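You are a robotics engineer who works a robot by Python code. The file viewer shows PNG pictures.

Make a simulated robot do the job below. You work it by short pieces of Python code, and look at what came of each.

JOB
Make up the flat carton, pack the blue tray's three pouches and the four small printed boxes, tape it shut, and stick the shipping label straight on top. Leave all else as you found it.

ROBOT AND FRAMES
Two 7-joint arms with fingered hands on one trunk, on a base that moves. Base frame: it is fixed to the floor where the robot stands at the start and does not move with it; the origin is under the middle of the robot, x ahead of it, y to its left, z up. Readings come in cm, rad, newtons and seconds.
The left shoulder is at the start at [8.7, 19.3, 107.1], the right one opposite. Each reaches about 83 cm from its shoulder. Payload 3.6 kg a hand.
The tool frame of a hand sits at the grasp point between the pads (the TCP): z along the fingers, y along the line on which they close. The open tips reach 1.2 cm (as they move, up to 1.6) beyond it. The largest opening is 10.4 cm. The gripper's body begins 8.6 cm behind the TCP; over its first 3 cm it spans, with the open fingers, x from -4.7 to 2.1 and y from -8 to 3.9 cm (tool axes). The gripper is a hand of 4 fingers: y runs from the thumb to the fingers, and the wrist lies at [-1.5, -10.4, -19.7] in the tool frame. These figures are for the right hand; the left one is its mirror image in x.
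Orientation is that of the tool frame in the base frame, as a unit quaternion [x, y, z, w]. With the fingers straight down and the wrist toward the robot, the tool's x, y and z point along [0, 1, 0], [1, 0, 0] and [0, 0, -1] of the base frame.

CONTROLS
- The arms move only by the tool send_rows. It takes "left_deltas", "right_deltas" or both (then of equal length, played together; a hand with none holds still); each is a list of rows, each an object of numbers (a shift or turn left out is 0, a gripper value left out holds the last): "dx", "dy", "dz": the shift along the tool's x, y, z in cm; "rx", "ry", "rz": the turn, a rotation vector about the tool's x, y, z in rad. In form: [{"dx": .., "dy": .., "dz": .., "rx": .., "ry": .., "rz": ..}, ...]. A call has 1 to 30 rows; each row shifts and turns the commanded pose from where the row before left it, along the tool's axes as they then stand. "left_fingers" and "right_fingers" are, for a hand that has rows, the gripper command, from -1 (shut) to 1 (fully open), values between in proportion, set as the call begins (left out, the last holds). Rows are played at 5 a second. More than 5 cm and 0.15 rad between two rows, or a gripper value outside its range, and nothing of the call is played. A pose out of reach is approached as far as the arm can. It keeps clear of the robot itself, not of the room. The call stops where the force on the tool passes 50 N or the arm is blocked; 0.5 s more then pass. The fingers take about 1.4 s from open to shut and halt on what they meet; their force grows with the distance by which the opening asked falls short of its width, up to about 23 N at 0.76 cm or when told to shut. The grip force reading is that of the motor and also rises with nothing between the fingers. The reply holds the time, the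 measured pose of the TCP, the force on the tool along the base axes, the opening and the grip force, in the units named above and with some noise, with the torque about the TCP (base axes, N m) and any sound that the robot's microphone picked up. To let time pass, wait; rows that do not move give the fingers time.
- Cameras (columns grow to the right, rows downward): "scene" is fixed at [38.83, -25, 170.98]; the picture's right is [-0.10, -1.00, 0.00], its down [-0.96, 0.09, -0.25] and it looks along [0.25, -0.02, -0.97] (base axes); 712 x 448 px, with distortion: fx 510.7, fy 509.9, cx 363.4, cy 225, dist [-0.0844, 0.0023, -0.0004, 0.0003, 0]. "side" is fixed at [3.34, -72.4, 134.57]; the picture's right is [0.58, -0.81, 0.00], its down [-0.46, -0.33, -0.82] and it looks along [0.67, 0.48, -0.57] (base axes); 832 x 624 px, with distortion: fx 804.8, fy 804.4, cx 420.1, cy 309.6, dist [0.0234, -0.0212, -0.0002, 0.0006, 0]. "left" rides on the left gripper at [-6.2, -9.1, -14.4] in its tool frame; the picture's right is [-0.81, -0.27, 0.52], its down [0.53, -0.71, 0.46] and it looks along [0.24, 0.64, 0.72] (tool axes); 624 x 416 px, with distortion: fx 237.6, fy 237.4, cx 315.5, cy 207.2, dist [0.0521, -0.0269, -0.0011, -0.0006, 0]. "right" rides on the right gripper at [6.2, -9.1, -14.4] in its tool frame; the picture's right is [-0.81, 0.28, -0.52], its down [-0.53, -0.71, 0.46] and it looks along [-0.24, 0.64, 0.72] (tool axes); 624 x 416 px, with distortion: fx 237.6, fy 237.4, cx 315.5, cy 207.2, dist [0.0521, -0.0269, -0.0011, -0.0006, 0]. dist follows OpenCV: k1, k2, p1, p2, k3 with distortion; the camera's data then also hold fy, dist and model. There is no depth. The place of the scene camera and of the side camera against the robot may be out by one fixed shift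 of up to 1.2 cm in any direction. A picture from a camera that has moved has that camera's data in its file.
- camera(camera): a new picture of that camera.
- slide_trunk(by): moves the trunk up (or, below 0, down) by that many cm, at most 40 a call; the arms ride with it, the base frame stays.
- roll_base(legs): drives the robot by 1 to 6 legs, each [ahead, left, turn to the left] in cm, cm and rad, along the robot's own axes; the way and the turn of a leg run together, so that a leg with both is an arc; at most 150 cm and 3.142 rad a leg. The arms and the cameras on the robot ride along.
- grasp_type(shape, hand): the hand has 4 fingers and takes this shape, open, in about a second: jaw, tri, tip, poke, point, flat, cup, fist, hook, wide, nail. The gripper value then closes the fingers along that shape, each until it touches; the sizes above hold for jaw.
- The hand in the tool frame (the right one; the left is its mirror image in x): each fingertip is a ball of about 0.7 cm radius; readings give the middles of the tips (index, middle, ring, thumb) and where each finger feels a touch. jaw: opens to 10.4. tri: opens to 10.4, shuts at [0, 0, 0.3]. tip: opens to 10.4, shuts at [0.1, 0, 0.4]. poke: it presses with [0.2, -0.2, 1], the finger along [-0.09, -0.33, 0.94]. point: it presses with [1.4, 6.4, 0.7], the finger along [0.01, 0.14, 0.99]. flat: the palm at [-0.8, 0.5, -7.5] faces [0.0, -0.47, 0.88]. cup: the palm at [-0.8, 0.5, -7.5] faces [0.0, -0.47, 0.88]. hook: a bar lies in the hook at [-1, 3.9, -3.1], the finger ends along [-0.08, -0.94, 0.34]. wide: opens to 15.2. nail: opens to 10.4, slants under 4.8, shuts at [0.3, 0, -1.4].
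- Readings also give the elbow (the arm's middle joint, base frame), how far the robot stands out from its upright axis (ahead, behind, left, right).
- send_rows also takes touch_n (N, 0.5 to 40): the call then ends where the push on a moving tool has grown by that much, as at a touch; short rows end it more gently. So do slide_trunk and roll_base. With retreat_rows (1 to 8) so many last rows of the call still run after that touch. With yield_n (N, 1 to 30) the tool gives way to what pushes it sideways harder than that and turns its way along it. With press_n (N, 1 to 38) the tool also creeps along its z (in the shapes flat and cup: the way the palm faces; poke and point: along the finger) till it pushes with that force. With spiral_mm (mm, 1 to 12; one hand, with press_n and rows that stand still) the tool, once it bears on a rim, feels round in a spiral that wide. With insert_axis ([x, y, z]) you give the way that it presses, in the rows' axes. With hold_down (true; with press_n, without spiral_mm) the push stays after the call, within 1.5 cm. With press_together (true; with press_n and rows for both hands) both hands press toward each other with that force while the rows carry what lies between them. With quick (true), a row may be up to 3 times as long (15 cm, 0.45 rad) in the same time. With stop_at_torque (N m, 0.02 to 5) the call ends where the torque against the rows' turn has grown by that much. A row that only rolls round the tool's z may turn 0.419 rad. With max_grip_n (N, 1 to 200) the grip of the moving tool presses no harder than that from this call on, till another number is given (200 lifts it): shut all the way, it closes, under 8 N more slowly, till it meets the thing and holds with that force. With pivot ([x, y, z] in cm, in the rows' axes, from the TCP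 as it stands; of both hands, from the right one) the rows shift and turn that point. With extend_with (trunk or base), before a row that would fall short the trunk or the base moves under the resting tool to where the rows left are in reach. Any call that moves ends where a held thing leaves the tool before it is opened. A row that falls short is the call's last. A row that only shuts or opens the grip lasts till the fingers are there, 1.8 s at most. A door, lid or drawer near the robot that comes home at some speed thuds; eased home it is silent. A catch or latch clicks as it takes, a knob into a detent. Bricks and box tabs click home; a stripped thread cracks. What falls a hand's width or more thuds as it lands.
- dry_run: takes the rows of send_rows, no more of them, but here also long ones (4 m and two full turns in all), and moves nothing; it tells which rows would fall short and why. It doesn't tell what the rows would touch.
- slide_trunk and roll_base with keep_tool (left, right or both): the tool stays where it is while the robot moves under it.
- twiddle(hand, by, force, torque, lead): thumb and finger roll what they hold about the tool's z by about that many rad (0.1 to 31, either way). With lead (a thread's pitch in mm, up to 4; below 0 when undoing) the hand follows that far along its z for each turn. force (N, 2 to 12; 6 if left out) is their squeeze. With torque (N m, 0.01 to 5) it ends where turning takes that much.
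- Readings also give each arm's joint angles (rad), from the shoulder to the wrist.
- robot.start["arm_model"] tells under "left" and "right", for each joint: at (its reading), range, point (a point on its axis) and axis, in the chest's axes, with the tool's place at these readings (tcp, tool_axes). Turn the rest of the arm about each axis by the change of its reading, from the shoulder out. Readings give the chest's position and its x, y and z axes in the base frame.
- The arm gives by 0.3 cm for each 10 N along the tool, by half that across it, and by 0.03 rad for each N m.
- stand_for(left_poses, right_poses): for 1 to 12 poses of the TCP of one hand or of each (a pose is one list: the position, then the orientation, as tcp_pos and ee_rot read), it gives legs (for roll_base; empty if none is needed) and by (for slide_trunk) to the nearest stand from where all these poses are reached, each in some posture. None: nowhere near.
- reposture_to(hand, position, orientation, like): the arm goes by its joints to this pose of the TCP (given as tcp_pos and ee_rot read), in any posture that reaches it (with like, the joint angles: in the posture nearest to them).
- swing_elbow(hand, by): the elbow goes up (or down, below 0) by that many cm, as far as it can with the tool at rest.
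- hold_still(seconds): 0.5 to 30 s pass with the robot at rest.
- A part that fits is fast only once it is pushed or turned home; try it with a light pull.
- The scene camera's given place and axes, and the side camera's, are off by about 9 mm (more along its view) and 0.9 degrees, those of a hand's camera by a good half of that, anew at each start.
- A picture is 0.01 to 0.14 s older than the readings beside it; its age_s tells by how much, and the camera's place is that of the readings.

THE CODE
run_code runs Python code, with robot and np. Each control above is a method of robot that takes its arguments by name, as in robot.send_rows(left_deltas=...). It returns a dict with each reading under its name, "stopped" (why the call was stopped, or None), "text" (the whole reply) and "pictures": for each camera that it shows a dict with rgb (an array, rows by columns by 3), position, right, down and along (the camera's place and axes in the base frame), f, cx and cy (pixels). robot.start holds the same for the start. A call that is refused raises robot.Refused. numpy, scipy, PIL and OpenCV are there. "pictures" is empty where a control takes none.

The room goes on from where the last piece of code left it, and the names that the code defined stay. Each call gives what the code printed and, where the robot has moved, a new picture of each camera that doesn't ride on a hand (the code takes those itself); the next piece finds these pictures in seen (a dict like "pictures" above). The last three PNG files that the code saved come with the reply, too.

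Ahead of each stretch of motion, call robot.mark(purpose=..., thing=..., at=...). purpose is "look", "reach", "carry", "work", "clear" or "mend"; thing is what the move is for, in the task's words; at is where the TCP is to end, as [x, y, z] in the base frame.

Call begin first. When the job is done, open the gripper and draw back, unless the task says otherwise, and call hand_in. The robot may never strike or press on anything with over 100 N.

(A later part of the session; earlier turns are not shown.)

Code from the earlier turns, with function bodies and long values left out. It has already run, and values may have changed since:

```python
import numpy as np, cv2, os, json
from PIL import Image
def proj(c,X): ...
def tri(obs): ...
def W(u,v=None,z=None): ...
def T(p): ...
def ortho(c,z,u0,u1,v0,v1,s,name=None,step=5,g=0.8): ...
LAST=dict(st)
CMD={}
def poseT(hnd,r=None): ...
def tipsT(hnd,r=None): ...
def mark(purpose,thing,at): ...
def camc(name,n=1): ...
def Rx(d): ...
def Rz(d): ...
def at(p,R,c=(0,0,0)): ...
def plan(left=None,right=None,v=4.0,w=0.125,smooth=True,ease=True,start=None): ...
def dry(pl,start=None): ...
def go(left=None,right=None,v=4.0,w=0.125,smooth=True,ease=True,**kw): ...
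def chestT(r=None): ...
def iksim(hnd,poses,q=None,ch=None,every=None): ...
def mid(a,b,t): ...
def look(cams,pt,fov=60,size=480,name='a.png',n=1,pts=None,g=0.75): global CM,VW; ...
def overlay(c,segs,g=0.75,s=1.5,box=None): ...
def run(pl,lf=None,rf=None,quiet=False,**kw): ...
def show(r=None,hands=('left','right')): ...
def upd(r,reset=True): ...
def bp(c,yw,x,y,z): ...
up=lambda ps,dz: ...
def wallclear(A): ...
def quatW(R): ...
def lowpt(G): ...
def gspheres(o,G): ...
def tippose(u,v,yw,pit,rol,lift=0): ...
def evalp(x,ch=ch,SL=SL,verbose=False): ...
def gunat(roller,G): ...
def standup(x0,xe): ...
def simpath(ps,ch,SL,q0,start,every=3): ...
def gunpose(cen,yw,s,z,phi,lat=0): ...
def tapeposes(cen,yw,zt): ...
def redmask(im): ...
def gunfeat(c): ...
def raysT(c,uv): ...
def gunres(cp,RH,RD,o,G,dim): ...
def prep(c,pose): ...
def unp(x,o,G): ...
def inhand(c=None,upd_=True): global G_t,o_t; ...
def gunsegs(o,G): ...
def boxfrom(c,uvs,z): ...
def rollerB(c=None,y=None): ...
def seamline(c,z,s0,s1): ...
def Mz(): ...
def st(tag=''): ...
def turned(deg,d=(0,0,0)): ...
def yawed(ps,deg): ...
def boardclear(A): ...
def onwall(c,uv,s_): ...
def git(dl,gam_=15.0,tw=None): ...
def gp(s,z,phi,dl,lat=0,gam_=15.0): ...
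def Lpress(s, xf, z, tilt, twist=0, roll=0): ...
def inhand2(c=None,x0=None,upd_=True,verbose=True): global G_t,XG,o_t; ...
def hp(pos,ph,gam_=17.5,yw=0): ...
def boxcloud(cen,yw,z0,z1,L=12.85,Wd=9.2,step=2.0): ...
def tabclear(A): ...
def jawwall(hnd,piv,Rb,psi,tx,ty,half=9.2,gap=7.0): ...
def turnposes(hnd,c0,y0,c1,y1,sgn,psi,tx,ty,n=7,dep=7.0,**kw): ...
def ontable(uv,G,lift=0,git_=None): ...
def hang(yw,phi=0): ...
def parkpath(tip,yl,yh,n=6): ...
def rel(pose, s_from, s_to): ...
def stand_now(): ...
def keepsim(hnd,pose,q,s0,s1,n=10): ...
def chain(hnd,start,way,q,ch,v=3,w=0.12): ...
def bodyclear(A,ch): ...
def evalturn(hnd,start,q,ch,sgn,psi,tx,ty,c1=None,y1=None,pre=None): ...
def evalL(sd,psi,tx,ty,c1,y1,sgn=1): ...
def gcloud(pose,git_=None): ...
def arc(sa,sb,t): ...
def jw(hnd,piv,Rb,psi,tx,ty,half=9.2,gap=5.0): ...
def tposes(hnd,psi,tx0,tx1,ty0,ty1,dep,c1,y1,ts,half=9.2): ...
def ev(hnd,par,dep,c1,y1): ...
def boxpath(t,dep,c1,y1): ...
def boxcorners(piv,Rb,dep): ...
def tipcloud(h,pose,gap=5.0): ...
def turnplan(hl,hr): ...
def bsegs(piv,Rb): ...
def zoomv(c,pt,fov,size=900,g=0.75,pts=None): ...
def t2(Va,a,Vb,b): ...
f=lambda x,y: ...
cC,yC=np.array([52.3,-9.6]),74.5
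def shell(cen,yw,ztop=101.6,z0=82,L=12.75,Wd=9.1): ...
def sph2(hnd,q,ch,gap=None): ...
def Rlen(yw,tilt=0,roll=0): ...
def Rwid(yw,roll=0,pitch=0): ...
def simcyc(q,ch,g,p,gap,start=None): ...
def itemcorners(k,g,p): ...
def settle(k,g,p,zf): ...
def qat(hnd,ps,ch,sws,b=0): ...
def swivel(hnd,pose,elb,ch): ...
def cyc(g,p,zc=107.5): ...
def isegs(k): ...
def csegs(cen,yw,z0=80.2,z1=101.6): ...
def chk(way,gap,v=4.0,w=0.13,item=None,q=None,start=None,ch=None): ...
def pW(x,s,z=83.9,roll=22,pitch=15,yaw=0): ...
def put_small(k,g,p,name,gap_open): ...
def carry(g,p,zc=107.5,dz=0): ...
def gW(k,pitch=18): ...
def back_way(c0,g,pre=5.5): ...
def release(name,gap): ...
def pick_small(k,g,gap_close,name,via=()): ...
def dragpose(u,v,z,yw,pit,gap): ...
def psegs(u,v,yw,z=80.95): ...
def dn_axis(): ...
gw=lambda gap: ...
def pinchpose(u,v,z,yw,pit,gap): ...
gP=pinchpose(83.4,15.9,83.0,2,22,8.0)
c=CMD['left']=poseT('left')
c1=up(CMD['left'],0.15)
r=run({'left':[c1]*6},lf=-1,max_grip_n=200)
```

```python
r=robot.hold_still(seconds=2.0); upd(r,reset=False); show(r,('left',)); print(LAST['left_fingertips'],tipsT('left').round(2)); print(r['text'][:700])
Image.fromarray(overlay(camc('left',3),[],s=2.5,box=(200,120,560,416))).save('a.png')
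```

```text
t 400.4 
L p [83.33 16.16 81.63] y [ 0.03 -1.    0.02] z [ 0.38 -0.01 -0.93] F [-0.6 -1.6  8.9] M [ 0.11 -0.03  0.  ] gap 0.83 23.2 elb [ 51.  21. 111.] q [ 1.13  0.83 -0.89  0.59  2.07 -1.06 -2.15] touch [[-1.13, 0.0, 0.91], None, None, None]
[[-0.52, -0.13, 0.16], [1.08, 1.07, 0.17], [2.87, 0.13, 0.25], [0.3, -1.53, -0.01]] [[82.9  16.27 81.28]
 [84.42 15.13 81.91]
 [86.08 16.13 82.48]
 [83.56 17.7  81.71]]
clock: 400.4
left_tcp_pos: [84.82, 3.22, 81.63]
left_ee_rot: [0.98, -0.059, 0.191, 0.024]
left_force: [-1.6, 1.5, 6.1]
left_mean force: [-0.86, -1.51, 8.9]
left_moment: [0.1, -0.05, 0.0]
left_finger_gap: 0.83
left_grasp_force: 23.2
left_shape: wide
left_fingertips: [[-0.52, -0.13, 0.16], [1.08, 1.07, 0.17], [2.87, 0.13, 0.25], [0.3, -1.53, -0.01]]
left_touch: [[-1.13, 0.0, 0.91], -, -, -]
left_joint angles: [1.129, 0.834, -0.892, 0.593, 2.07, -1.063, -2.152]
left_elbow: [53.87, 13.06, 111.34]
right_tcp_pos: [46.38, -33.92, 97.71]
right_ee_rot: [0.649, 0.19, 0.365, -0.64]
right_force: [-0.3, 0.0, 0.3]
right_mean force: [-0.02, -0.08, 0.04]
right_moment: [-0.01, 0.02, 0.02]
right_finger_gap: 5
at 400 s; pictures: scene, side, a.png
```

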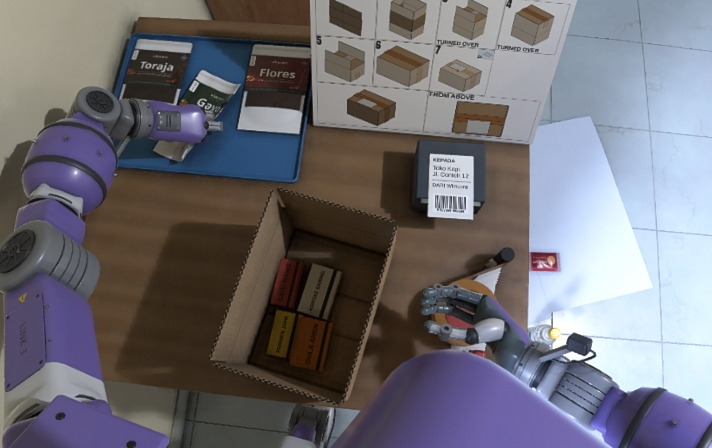

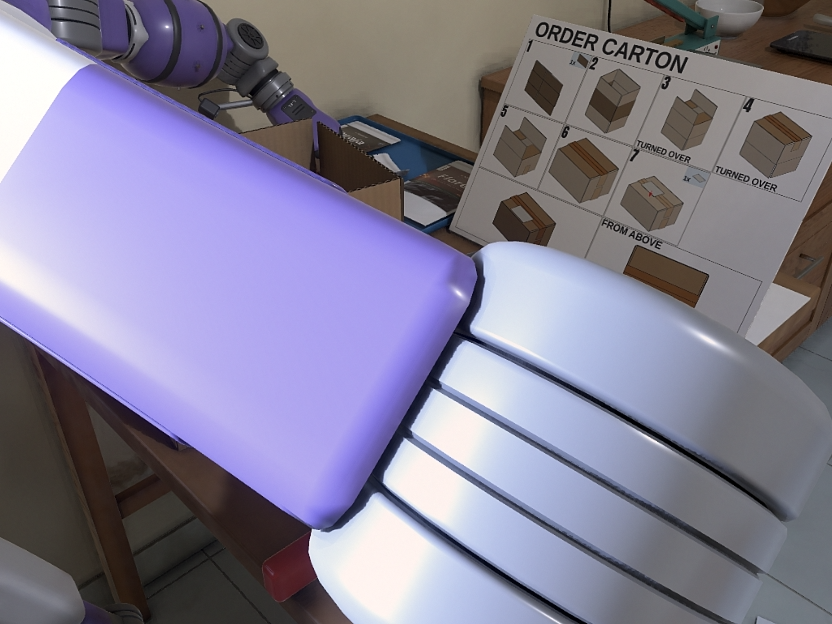

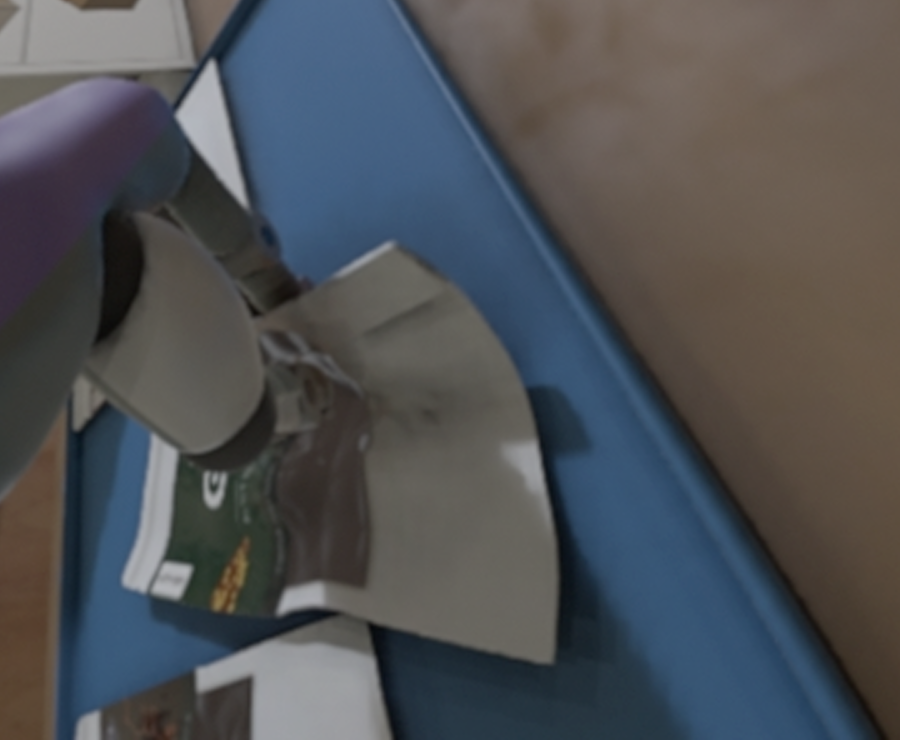

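```python
c=CMD['left']; mark('carry','pouch (Gayo): into the carton',bp(cC,yC,0.5,0,88))
r=run({'left':[up(c,0.6),up(c,1.8)]+plan(left=[(c[0]+[-2,-3,12],c[1])],start={'left':up(c,1.8)},v=2.2)['left']}); print(LAST['left_fingertips'],[l for l in r['text'].split('\n') if 'heard' in l or 'stopped' in l])
cl=camc('left',3); csn=camc('scene',3); cs=camc('side',3); look([csn,cs,cl],poseT('left')[0],[26,18,100],640,'b.png')
```

```text
t 402.7 
L p [81.45 13.08 93.5 ] y [ 0.03 -1.    0.03] z [ 0.38 -0.02 -0.93] F [-0.3  0.3 -1. ] M [ 0.02  0.   -0.02] gap 0.41 10.1 elb [ 47.  28. 117.] q [ 1.14  1.16 -0.93  1.26  2.   -0.97 -1.67] touch 
[[-0.58, -0.14, 0.23], [1.06, 0.86, 0.36], [2.83, -0.1, 0.05], [0.27, -1.44, 0.21]] []
at 403 s; pictures: scene, side, b.png
```

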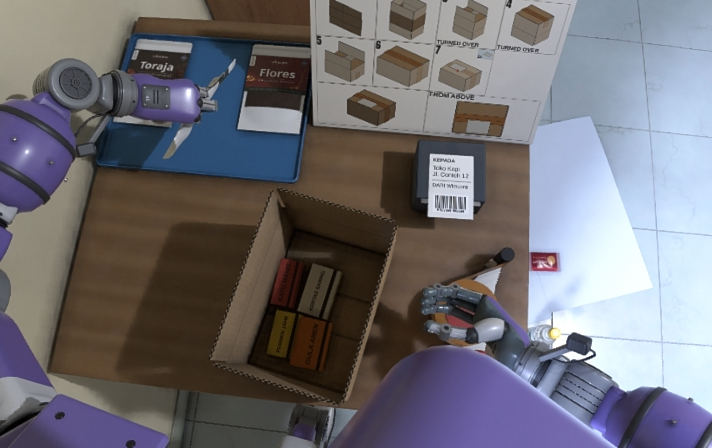

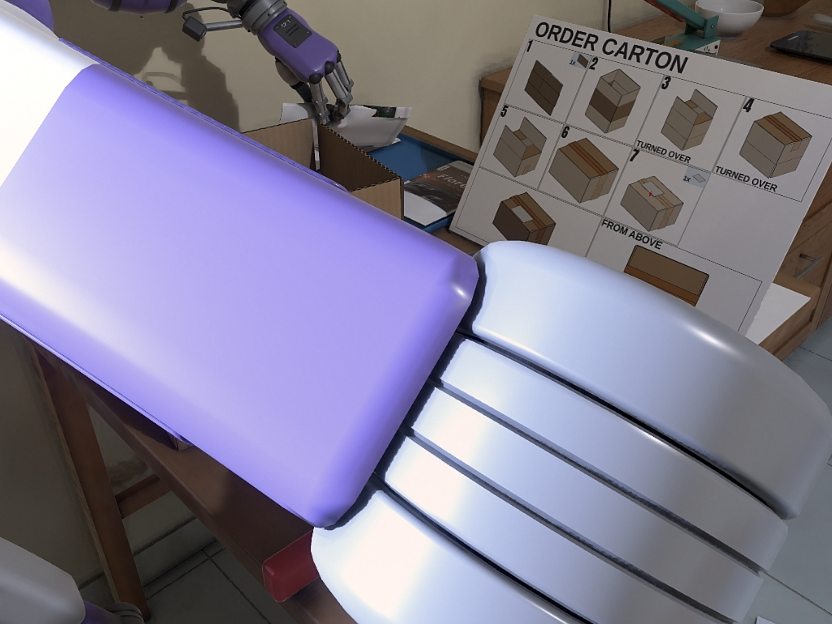

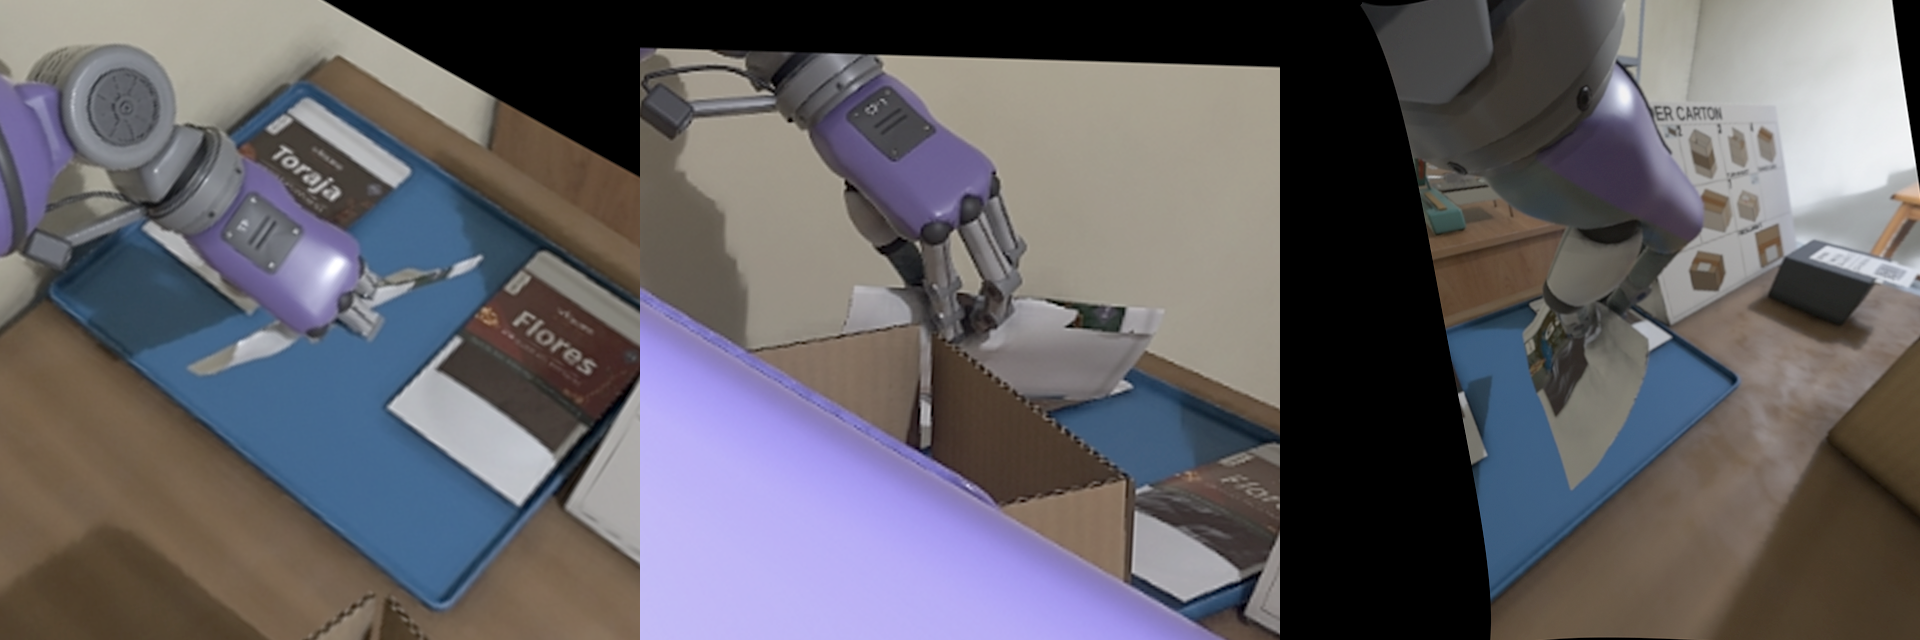

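```python
import inspect
from PIL import Image
cs={k:camc(k) for k in ['scene','side','left','right']}
print(type(cs['scene']), cs['scene'].keys() if hasattr(cs['scene'],'keys') else '')
Image.fromarray(cs['scene']['rgb']).resize((1424,896),Image.LANCZOS).save('a.png')
Image.fromarray(cs['side']['rgb']).resize((1664,1248),Image.LANCZOS).save('b.png')
Image.fromarray(np.hstack([cs['left']['rgb'],cs['right']['rgb']])).resize((1872,624),Image.LANCZOS).save('c.png')
```

```text
<class 'dict'> dict_keys(['position', 'right', 'down', 'along', 'f', 'cx', 'cy', 'fy', 'dist', 'model', 'age_s', 'rgb', 'raw', 'name'])
at 403 s; pictures: a.png, b.png, c.png
```

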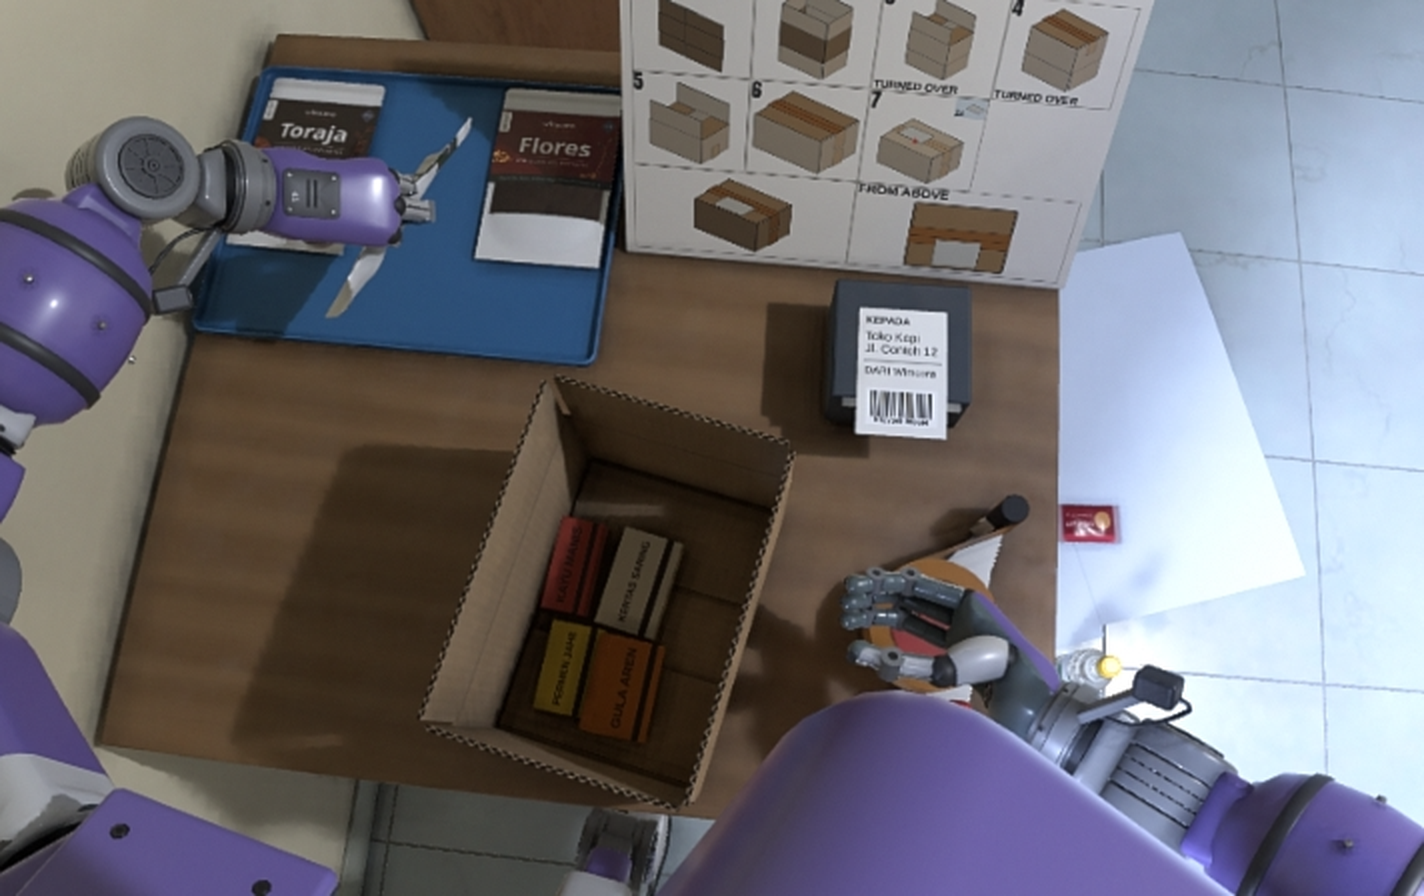

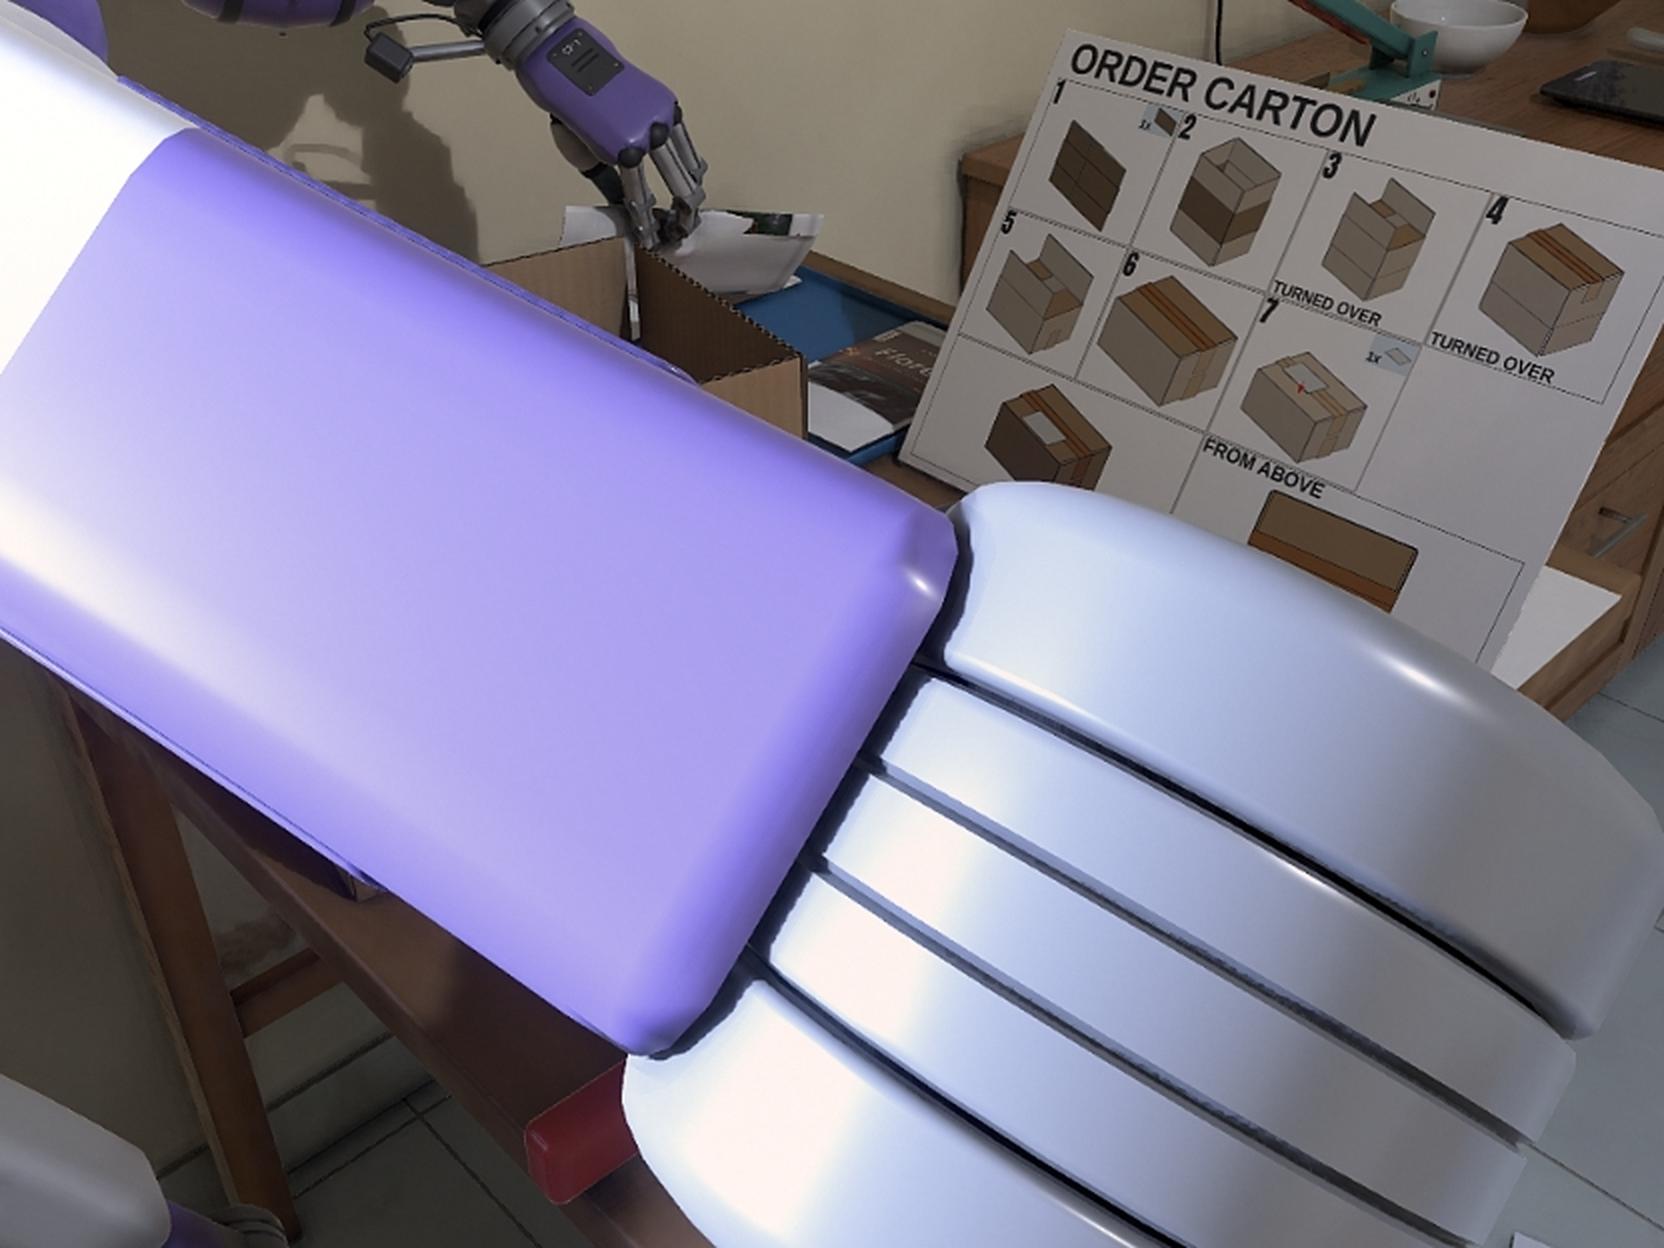

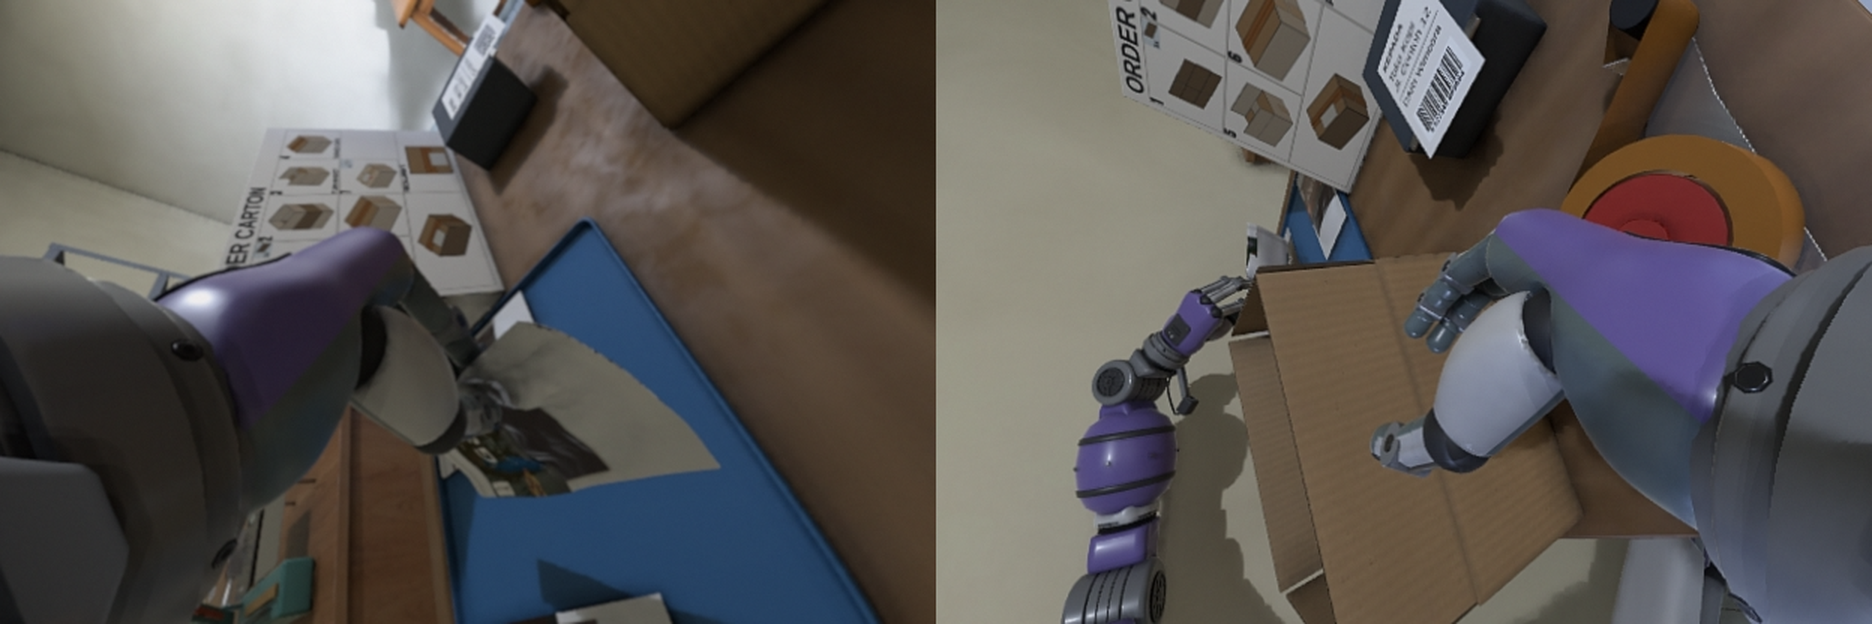

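```python
look([cs['scene'],cs['side'],cs['left']],[82,13,90],fov=[22,20,85],size=640,name='a.png')
print(poseT('left')[0], tipsT('left'))
```

```text
[81.45 13.08 93.5 ] [[80.99 13.2  93.07]
 [82.59 12.26 93.59]
 [84.08 13.29 94.51]
 [81.74 14.53 93.37]]
at 403 s; pictures: a.png
```

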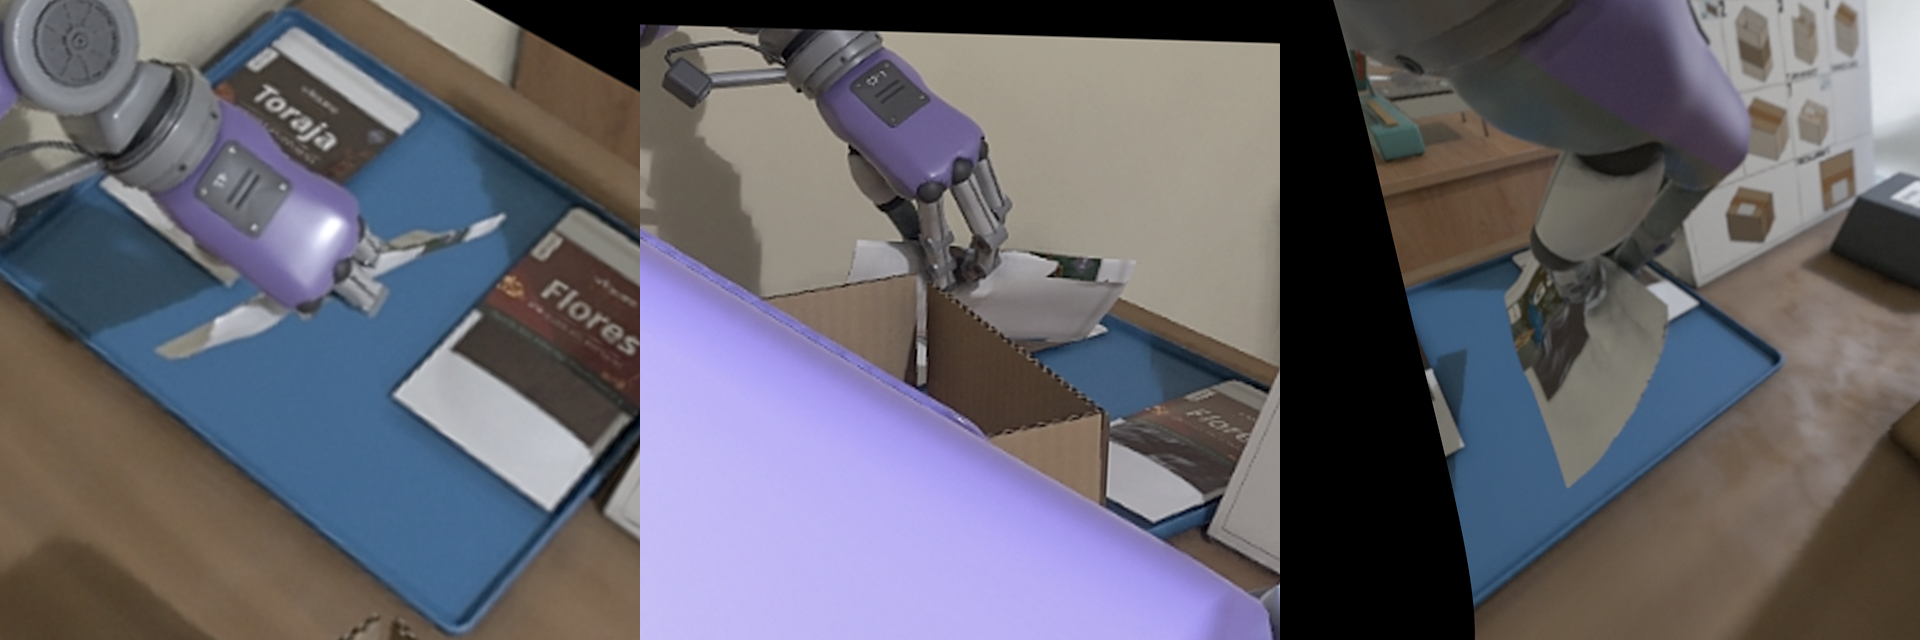

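```python
def trv(*o):
    X,e=tri([(VW[i],uv) for i,uv in o]); return T(X).round(1),e.round(2)
print('far top',trv((0,(505,214)),(1,(495,262))))
print('near low',trv((0,(156,352)),(2,(288,486))))
print('near top?',trv((1,(218,241)),(2,(388,310))), trv((1,(218,241)),(0,(222,320))), trv((1,(218,241)),(2,(365,290))))
print('far low',trv((1,(450,335)),(2,(226,300))),trv((1,(450,335)),(2,(240,345))))
print('near low side proj',proj(VW[1],W(trv((0,(156,352)),(2,(288,486)))[0])))
```

```text
far top (array([92.8,  8.2, 92.8]), array([0.04, 0.04]))
near low (array([75.5, 19.7, 88. ]), array([0.2, 0.2]))
near top? (array([75.6, 14.8, 96.4]), array([0.14, 0.14])) (array([75.5, 14.5, 96.4]), array([0.2, 0.2])) (array([76.2, 15.2, 96.5]), array([0.6, 0.6]))
far low (array([94.3, 14.4, 84.6]), array([0.68, 0.68])) (array([92.5, 14.6, 83.4]), array([2.79, 2.79]))
near low side proj [[177.01 341.54]]
at 403 s; pictures: none, as the robot has not moved
```

```python
p0,R0=poseT('left')
cor=np.array([[75.6,14.7,96.4],[92.8,8.2,92.8],[93,13.5,83.5],[75.5,19.7,88]])
def sheet(cor,n=9,m=5):
    a=np.linspace(0,1,n)[:,None,None]; b=np.linspace(0,1,m)[None,:,None]
    return ((1-a)*((1-b)*cor[0]+b*cor[3])+a*((1-b)*cor[1]+b*cor[2])).reshape(-1,3)
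PL=(sheet(cor)-p0)@R0
itemP=lambda ps: ps[0]+PL@ps[1].T
def incar(P): return (np.atleast_2d(P)-[cC[0],cC[1],0])@Rz(yC)
for roll in (5,12,20):
  for pit in (8,15,22):
    for yaw in (15,22):
      pp=pW(-1,2.3,87.5,roll,pit,yaw)
      print(roll,pit,yaw,incar(pp[0]+(cor-p0)@R0@pp[1].T).round(1).tolist())
      way=[up(CMD['left'],5),(np.array([72,8,109.]),mid(R0,pp[1],0.2)),(np.r_[bp(cC,yC,2,-6,114.5)],mid(R0,pp[1],0.6)),(bp(cC,yC,-0.5,2.0,112),pp[1]),(bp(cC,yC,-1,2.3,102),pp[1]),pp]
      chk(way,1,item=itemP)
```

```text
5 8 15 [[-1.0, 7.4, 91.9], [-2.9, -9.3, 83.5], [2.7, -5.8, 75.1], [4.2, 10.8, 84.4]]
21 rows err 7.6 m 0.00 j4 | arm 2.0 hand -1.4 item 1.9 wall -1.4 board 31.9 | elb [ 46.  27. 112.] [ 0.96  1.08 -1.33  2.41  0.74 -0.93 -0.05]
5 8 22 [[-1.6, 7.3, 91.9], [-1.5, -9.4, 83.5], [3.7, -5.3, 75.1], [3.1, 11.4, 84.4]]
21 rows err 9.5 m 0.00 j4 | arm 2.2 hand -1.6 item 1.5 wall -1.5 board 31.8 | elb [ 46.  27. 112.] [ 0.96  1.08 -1.35  2.44  0.61 -0.96  0.14]
5 15 15 [[-1.1, 7.9, 91.3], [-2.9, -9.6, 84.8], [3.0, -7.2, 76.2], [4.4, 10.3, 83.6]]
21 rows err 12.7 m 0.00 j4 | arm 1.9 hand -1.1 item 2.1 wall -1.6 board 31.4 | elb [ 45.  27. 112.] [ 0.92  1.09 -1.35  2.47  0.51 -0.95  0.02]
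5 15 22 [[-1.8, 7.8, 91.3], [-1.5, -9.8, 84.8], [4.1, -6.7, 76.2], [3.4, 10.9, 83.6]]
21 rows err 14.4 m 0.00 j4 | arm 1.9 hand -0.9 item 1.9 wall -1.7 board 30.4 | elb [ 45.  27. 111.] [ 0.92  1.07 -1.39  2.49  0.39 -1.01  0.2 ]
5 22 15 [[-1.1, 8.3, 90.6], [-3.0, -9.8, 86.2], [3.2, -8.5, 77.6], [4.6, 9.8, 82.8]]
21 rows err 18.4 m 0.00 j4 | arm 1.3 hand -1.5 item 2.5 wall -1.8 board 29.2 | elb [ 44.  28. 111.] [ 0.86  1.08 -1.39  2.51  0.28 -0.97  0.06]
5 22 22 [[-1.8, 8.2, 90.6], [-1.5, -10.0, 86.2], [4.5, -7.9, 77.6], [3.7, 10.4, 82.8]]
21 rows err 19.7 m 0.00 j4 | arm 0.8 hand -1.8 item 2.4 wall -1.8 board 28.6 | elb [ 45.  27. 111.] [ 0.89  1.05 -1.45  2.51  0.17 -1.07  0.23]
12 8 15 [[-1.5, 7.2, 92.0], [-2.4, -9.1, 83.0], [4.1, -5.4, 75.4], [4.5, 10.9, 85.3]]
21 rows err 5.5 m 0.00 j4 | arm 2.8 hand -0.8 item 1.8 wall -1.3 board 31.8 | elb [ 48.  25. 112.] [ 1.06  0.99 -1.39  2.41  0.74 -1.11  0.02]
12 8 22 [[-2.1, 7.1, 92.0], [-1.0, -9.2, 83.0], [5.0, -4.7, 75.4], [3.4, 11.5, 85.3]]
21 rows err 6.6 m 0.00 j4 | arm 2.6 hand -1.1 item 1.3 wall -1.3 board 31.8 | elb [ 48.  25. 111.] [ 1.06  0.99 -1.41  2.43  0.66 -1.14  0.18]
12 15 15 [[-1.5, 7.7, 91.4], [-2.6, -9.5, 84.3], [4.3, -6.9, 76.5], [4.8, 10.5, 84.5]]
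21 rows err 9.8 m 0.00 j4 | arm 2.3 hand -1.6 item 2.3 wall -1.5 board 31.9 | elb [ 47.  25. 111.] [ 1.03  0.99 -1.44  2.47  0.54 -1.14  0.06]
12 15 22 [[-2.2, 7.6, 91.4], [-1.1, -9.6, 84.3], [5.4, -6.2, 76.5], [3.8, 11.1, 84.5]]
21 rows err 10.6 m 0.00 j4 | arm 2.0 hand -1.2 item 1.7 wall -1.5 board 31.8 | elb [ 48.  25. 111.] [ 1.05  0.97 -1.48  2.48  0.46 -1.2   0.22]
12 22 15 [[-1.5, 8.2, 90.7], [-2.8, -9.8, 85.6], [4.4, -8.2, 77.8], [5.1, 9.9, 83.8]]
21 rows err 14.5 m 0.00 j4 | arm 1.6 hand -0.7 item 2.6 wall -1.6 board 30.2 | elb [ 47.  25. 111.] [ 1.    0.99 -1.5   2.51  0.33 -1.17  0.09]
12 22 22 [[-2.2, 8.1, 90.7], [-1.3, -9.9, 85.6], [5.6, -7.5, 77.8], [4.1, 10.6, 83.8]]
21 rows err 14.6 m 0.00 j4 | arm 1.2 hand -0.6 item 2.2 wall -1.7 board 30.0 | elb [ 48.  24. 110.] [ 1.04  0.95 -1.56  2.51  0.26 -1.26  0.25]
20 8 15 [[-2.1, 7.1, 92.1], [-1.8, -9.0, 82.4], [5.7, -5.0, 75.9], [4.8, 11.0, 86.3]]
21 rows err 2.8 m 0.00 j4 | arm 2.2 hand 0.1 item 1.8 wall -1.1 board 31.8 | elb [ 50.  22. 111.] [ 1.17  0.88 -1.48  2.39  0.76 -1.29  0.09]
20 8 22 [[-2.7, 6.9, 92.1], [-0.4, -9.0, 82.4], [6.6, -4.1, 75.9], [3.7, 11.6, 86.3]]
21 rows err 3.2 m 0.00 j4 | arm 2.2 hand -0.0 item 1.2 wall -1.2 board 31.8 | elb [ 51.  22. 111.] [ 1.19  0.88 -1.51  2.39  0.72 -1.31  0.24]
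20 15 15 [[-2.1, 7.6, 91.5], [-2.1, -9.4, 83.6], [5.7, -6.5, 77.0], [5.1, 10.5, 85.6]]
21 rows err 6.5 m 0.00 j4 | arm 1.9 hand -1.4 item 2.2 wall -1.3 board 31.9 | elb [ 51.  22. 111.] [ 1.18  0.88 -1.56  2.44  0.59 -1.32  0.13]
20 15 22 [[-2.7, 7.4, 91.5], [-0.7, -9.5, 83.6], [6.8, -5.6, 77.0], [4.1, 11.2, 85.6]]
21 rows err 6.6 m 0.00 j4 | arm 1.9 hand -1.3 item 1.5 wall -1.3 board 31.8 | elb [ 51.  21. 112.] [ 1.23  0.86 -1.62  2.44  0.55 -1.36  0.29]
20 22 15 [[-1.9, 8.1, 90.9], [-2.5, -9.7, 84.9], [5.6, -7.9, 78.2], [5.6, 10.0, 84.9]]
21 rows err 10.4 m 0.00 j4 | arm 1.4 hand -0.6 item 2.7 wall -1.5 board 32.0 | elb [ 51.  22. 111.] [ 1.2   0.87 -1.66  2.49  0.4  -1.35  0.16]
20 22 22 [[-2.6, 7.9, 90.9], [-1.0, -9.8, 84.9], [6.8, -7.0, 78.2], [4.6, 10.8, 84.9]]
21 rows err 10.0 m 0.00 j4 | arm 1.6 hand -0.4 item 2.1 wall -1.5 board 31.9 | elb [ 52.  20. 112.] [ 1.29  0.82 -1.76  2.48  0.39 -1.4   0.36]
at 403 s; pictures: none, as the robot has not moved
```

```python
ch=chestT(); q0=np.array(LAST['left_joint angles']); A=sph2('left',q0,ch,1); print('now wall',wallclear(A)); print(A[:10].round(1))
def wayP(pp,zc=115):
    return [(p0+[-1,-2,5],R0),(np.array([73,5,108.]),mid(R0,pp[1],0.3)),(np.r_[bp(cC,yC,1,-6,zc)],mid(R0,pp[1],0.75)),(np.r_[pp[0][:2]+[0.7,0],zc-3],pp[1]),(np.r_[pp[0][:2],102],pp[1]),pp]
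for roll in (15,22,28):
  for pit in (0,5):
    for yaw in (8,16):
      pp=pW(-1.5,1.0,88.5,roll,pit,yaw)
      print(roll,pit,yaw,incar(pp[0]+(cor-p0)@R0@pp[1].T).round(1).tolist())
      chk(wayP(pp),1,item=itemP)
```

```text
now wall 2.908977619722233
[[ 29.    4.3 125.7   6. ]
 [ 35.   12.2 122.8   6. ]
 [ 40.9  20.2 119.9   6. ]
 [ 47.   28.4 117.    6.5]
 [ 75.2  23.9 112.1   4.8]
 [ 71.3  24.5 112.7   4.8]
 [ 65.9  25.4 113.7   6.6]
 [ 63.5  25.7 114.1   7. ]
 [ 60.6  26.2 114.6   6.6]
 [ 54.8  27.1 115.6   5.6]]
15 0 8 [[-1.7, 5.3, 93.7], [-3.8, -9.5, 82.3], [3.3, -5.4, 75.5], [4.8, 9.3, 87.6]]
20 rows err 0.0 m 0.08 j4 | arm 3.3 hand 1.5 item 2.1 wall 0.8 board 29.6 | elb [ 51.  23. 112.] [ 1.19  0.92 -1.38  2.28  1.06 -1.17 -0.15]
15 0 16 [[-2.3, 5.2, 93.7], [-2.3, -9.7, 82.3], [4.2, -4.6, 75.5], [3.6, 10.1, 87.6]]
20 rows err 0.0 m 0.05 j4 | arm 3.4 hand 1.8 item 1.7 wall 0.7 board 29.5 | elb [ 50.  23. 112.] [ 1.18  0.93 -1.39  2.31  0.99 -1.17  0.02]
15 5 8 [[-1.7, 5.7, 93.3], [-3.9, -9.9, 83.2], [3.3, -6.5, 76.1], [5.0, 9.0, 87.0]]
20 rows err 0.0 m 0.01 j4 | arm 3.3 hand 1.4 item 1.6 wall 0.6 board 29.6 | elb [ 50.  23. 112.] [ 1.17  0.93 -1.4   2.34  0.94 -1.17 -0.12]
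15 5 16 [[-2.3, 5.6, 93.3], [-2.4, -10.2, 83.2], [4.3, -5.8, 76.1], [3.8, 9.9, 87.0]]
20 rows err 0.4 m 0.00 j4 | arm 3.2 hand 1.6 item 1.9 wall 0.5 board 29.6 | elb [ 50.  23. 112.] [ 1.17  0.93 -1.41  2.36  0.86 -1.19  0.05]
22 0 8 [[-2.4, 5.2, 93.7], [-3.0, -9.4, 81.9], [4.9, -5.1, 76.0], [4.9, 9.3, 88.5]]
20 rows err 0.0 m 0.11 j4 | arm 3.0 hand 0.8 item 2.2 wall 1.0 board 29.5 | elb [ 52.  20. 112.] [ 1.26  0.83 -1.45  2.26  1.04 -1.31 -0.06]
22 0 16 [[-2.9, 5.0, 93.7], [-1.5, -9.5, 81.9], [5.7, -4.2, 76.0], [3.6, 10.1, 88.5]]
20 rows err 0.0 m 0.09 j4 | arm 3.1 hand 1.0 item 1.6 wall 0.9 board 29.4 | elb [ 52.  20. 112.] [ 1.26  0.84 -1.45  2.28  1.   -1.31  0.09]
22 5 8 [[-2.3, 5.6, 93.3], [-3.3, -9.8, 82.8], [4.8, -6.3, 76.6], [5.1, 9.1, 88.0]]
20 rows err 0.0 m 0.05 j4 | arm 3.0 hand 0.7 item 1.9 wall 0.8 board 29.6 | elb [ 52.  20. 112.] [ 1.25  0.83 -1.47  2.32  0.93 -1.32 -0.04]
22 5 16 [[-2.9, 5.5, 93.3], [-1.8, -10.0, 82.8], [5.7, -5.4, 76.6], [3.9, 9.9, 88.0]]
20 rows err 0.0 m 0.04 j4 | arm 3.1 hand 0.9 item 2.4 wall 0.7 board 29.5 | elb [ 52.  20. 112.] [ 1.27  0.83 -1.49  2.33  0.89 -1.32  0.12]
28 0 8 [[-2.9, 5.1, 93.6], [-2.3, -9.3, 81.7], [6.1, -5.0, 76.7], [4.8, 9.3, 89.3]]
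20 rows err 0.0 m 0.14 j4 | arm 3.5 hand 0.2 item 2.3 wall 1.1 board 29.5 | elb [ 55.  18. 114.] [ 1.39  0.75 -1.58  2.23  1.06 -1.36  0.04]
28 0 16 [[-3.5, 4.9, 93.6], [-0.9, -9.3, 81.7], [6.9, -3.8, 76.7], [3.6, 10.1, 89.3]]
20 rows err 0.0 m 0.14 j4 | arm 3.6 hand 0.4 item 1.8 wall 1.1 board 29.4 | elb [ 55.  18. 114.] [ 1.39  0.76 -1.58  2.24  1.03 -1.36  0.18]
28 5 8 [[-2.8, 5.5, 93.3], [-2.7, -9.7, 82.5], [6.0, -6.2, 77.3], [5.2, 9.1, 88.8]]
20 rows err 0.0 m 0.08 j4 | arm 3.4 hand 0.1 item 2.3 wall 0.9 board 29.6 | elb [ 55.  18. 114.] [ 1.39  0.75 -1.61  2.29  0.95 -1.38  0.05]
28 5 16 [[-3.4, 5.3, 93.3], [-1.2, -9.8, 82.5], [6.9, -5.0, 77.3], [4.0, 9.9, 88.8]]
20 rows err 0.0 m 0.08 j4 | arm 3.6 hand 0.3 item 2.1 wall 0.9 board 29.5 | elb [ 55.  18. 114.] [ 1.41  0.75 -1.63  2.29  0.94 -1.38  0.2 ]
at 403 s; pictures: none, as the robot has not moved
```

```python
pp=pW(-1.3,1.5,88.5,17,3,12)
def wayP(pp,zc=115,p0=p0,R0=R0):
    return [(p0+[0,-2,5],mid(R0,pp[1],0.1)),(np.array([76,1,108.5]),mid(R0,pp[1],0.55)),(np.r_[bp(cC,yC,-1,-8,zc)],mid(R0,pp[1],0.95)),(np.r_[pp[0][:2]+[0.7,-0.2],zc-1],pp[1])]
way=wayP(pp); pl,c,q=chk(way,1,item=itemP)
o=iksim('left',pl['left']); print([round(wallclear(sph2('left',x[0],ch,1)),1) for x in o])
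dry(pl)
```

```text
15 rows err 0.0 m 0.11 j4 | arm 18.6 hand 9.3 item 2.0 wall 2.9 board 22.8 | elb [ 56.  20. 125.] [ 1.81  0.85 -1.04  2.4   1.78 -1.59  0.15]
[np.float64(2.9), np.float64(2.9), np.float64(3.4), np.float64(3.8), np.float64(4.5), np.float64(5.5), np.float64(6.4), np.float64(7.3), np.float64(8.5), np.float64(9.9), np.float64(11.6), np.float64(12.9), np.float64(12.7), np.float64(11.9), np.float64(11.0)]
every row is in reach
at 403 s; pictures: scene, side
```

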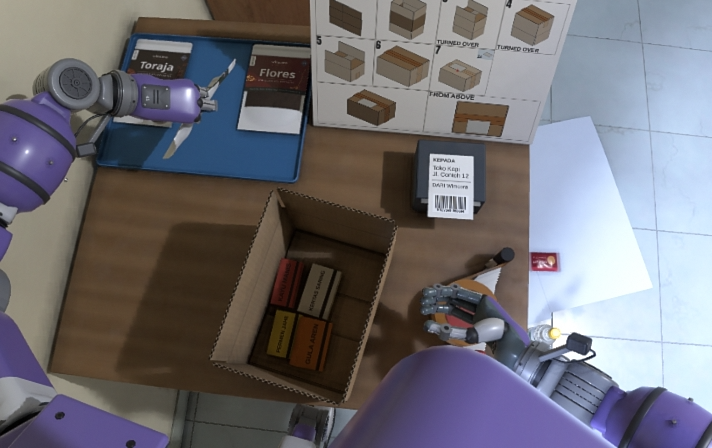

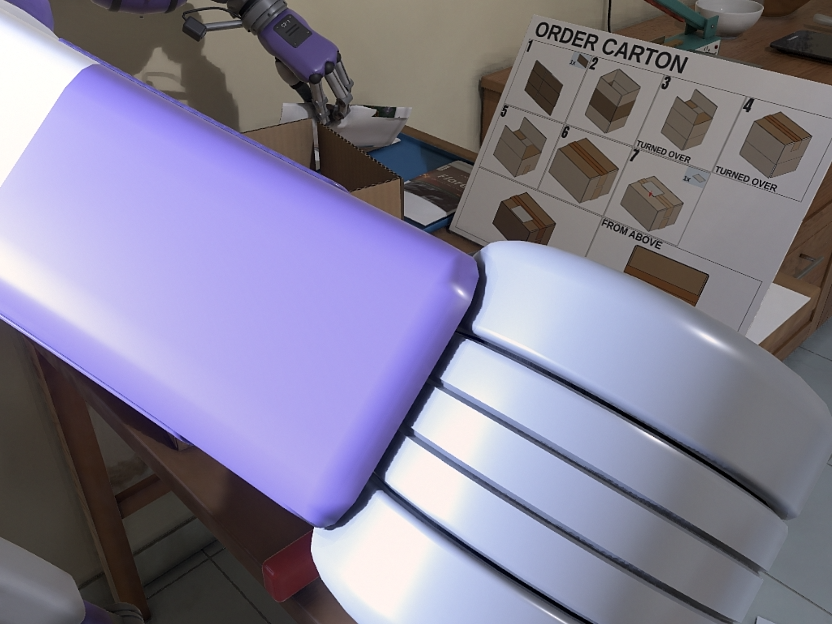

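```python
way=wayP(pp,115.5); pl,c,q=chk(way,1,v=3.3,item=itemP)
mark('carry','Gayo pouch',pp[0]); r=run(pl)
look(['scene','left','right'],poseT('left')[0]+[0,0,-6],fov=[40,90,90],size=640,name='a.png')
```

```text
18 rows err 0.0 m 0.12 j4 | arm 18.6 hand 9.3 item 1.5 wall 2.9 board 23.5 | elb [ 56.  20. 125.] [ 1.82  0.84 -1.03  2.39  1.79 -1.6   0.16]
t 406.8 
L p [ 51.18 -10.37 114.73] y [-0.05 -0.96 -0.28] z [ 0.07  0.28 -0.96] F [ 0.2  0.3 -1.6] M [-0.03  0.04  0.03] gap 0.2 10.5 elb [ 56.  20. 126.] q [ 1.83  0.86 -1.02  2.4   1.8  -1.59  0.15] touch
at 407 s; pictures: scene, side, a.png
```

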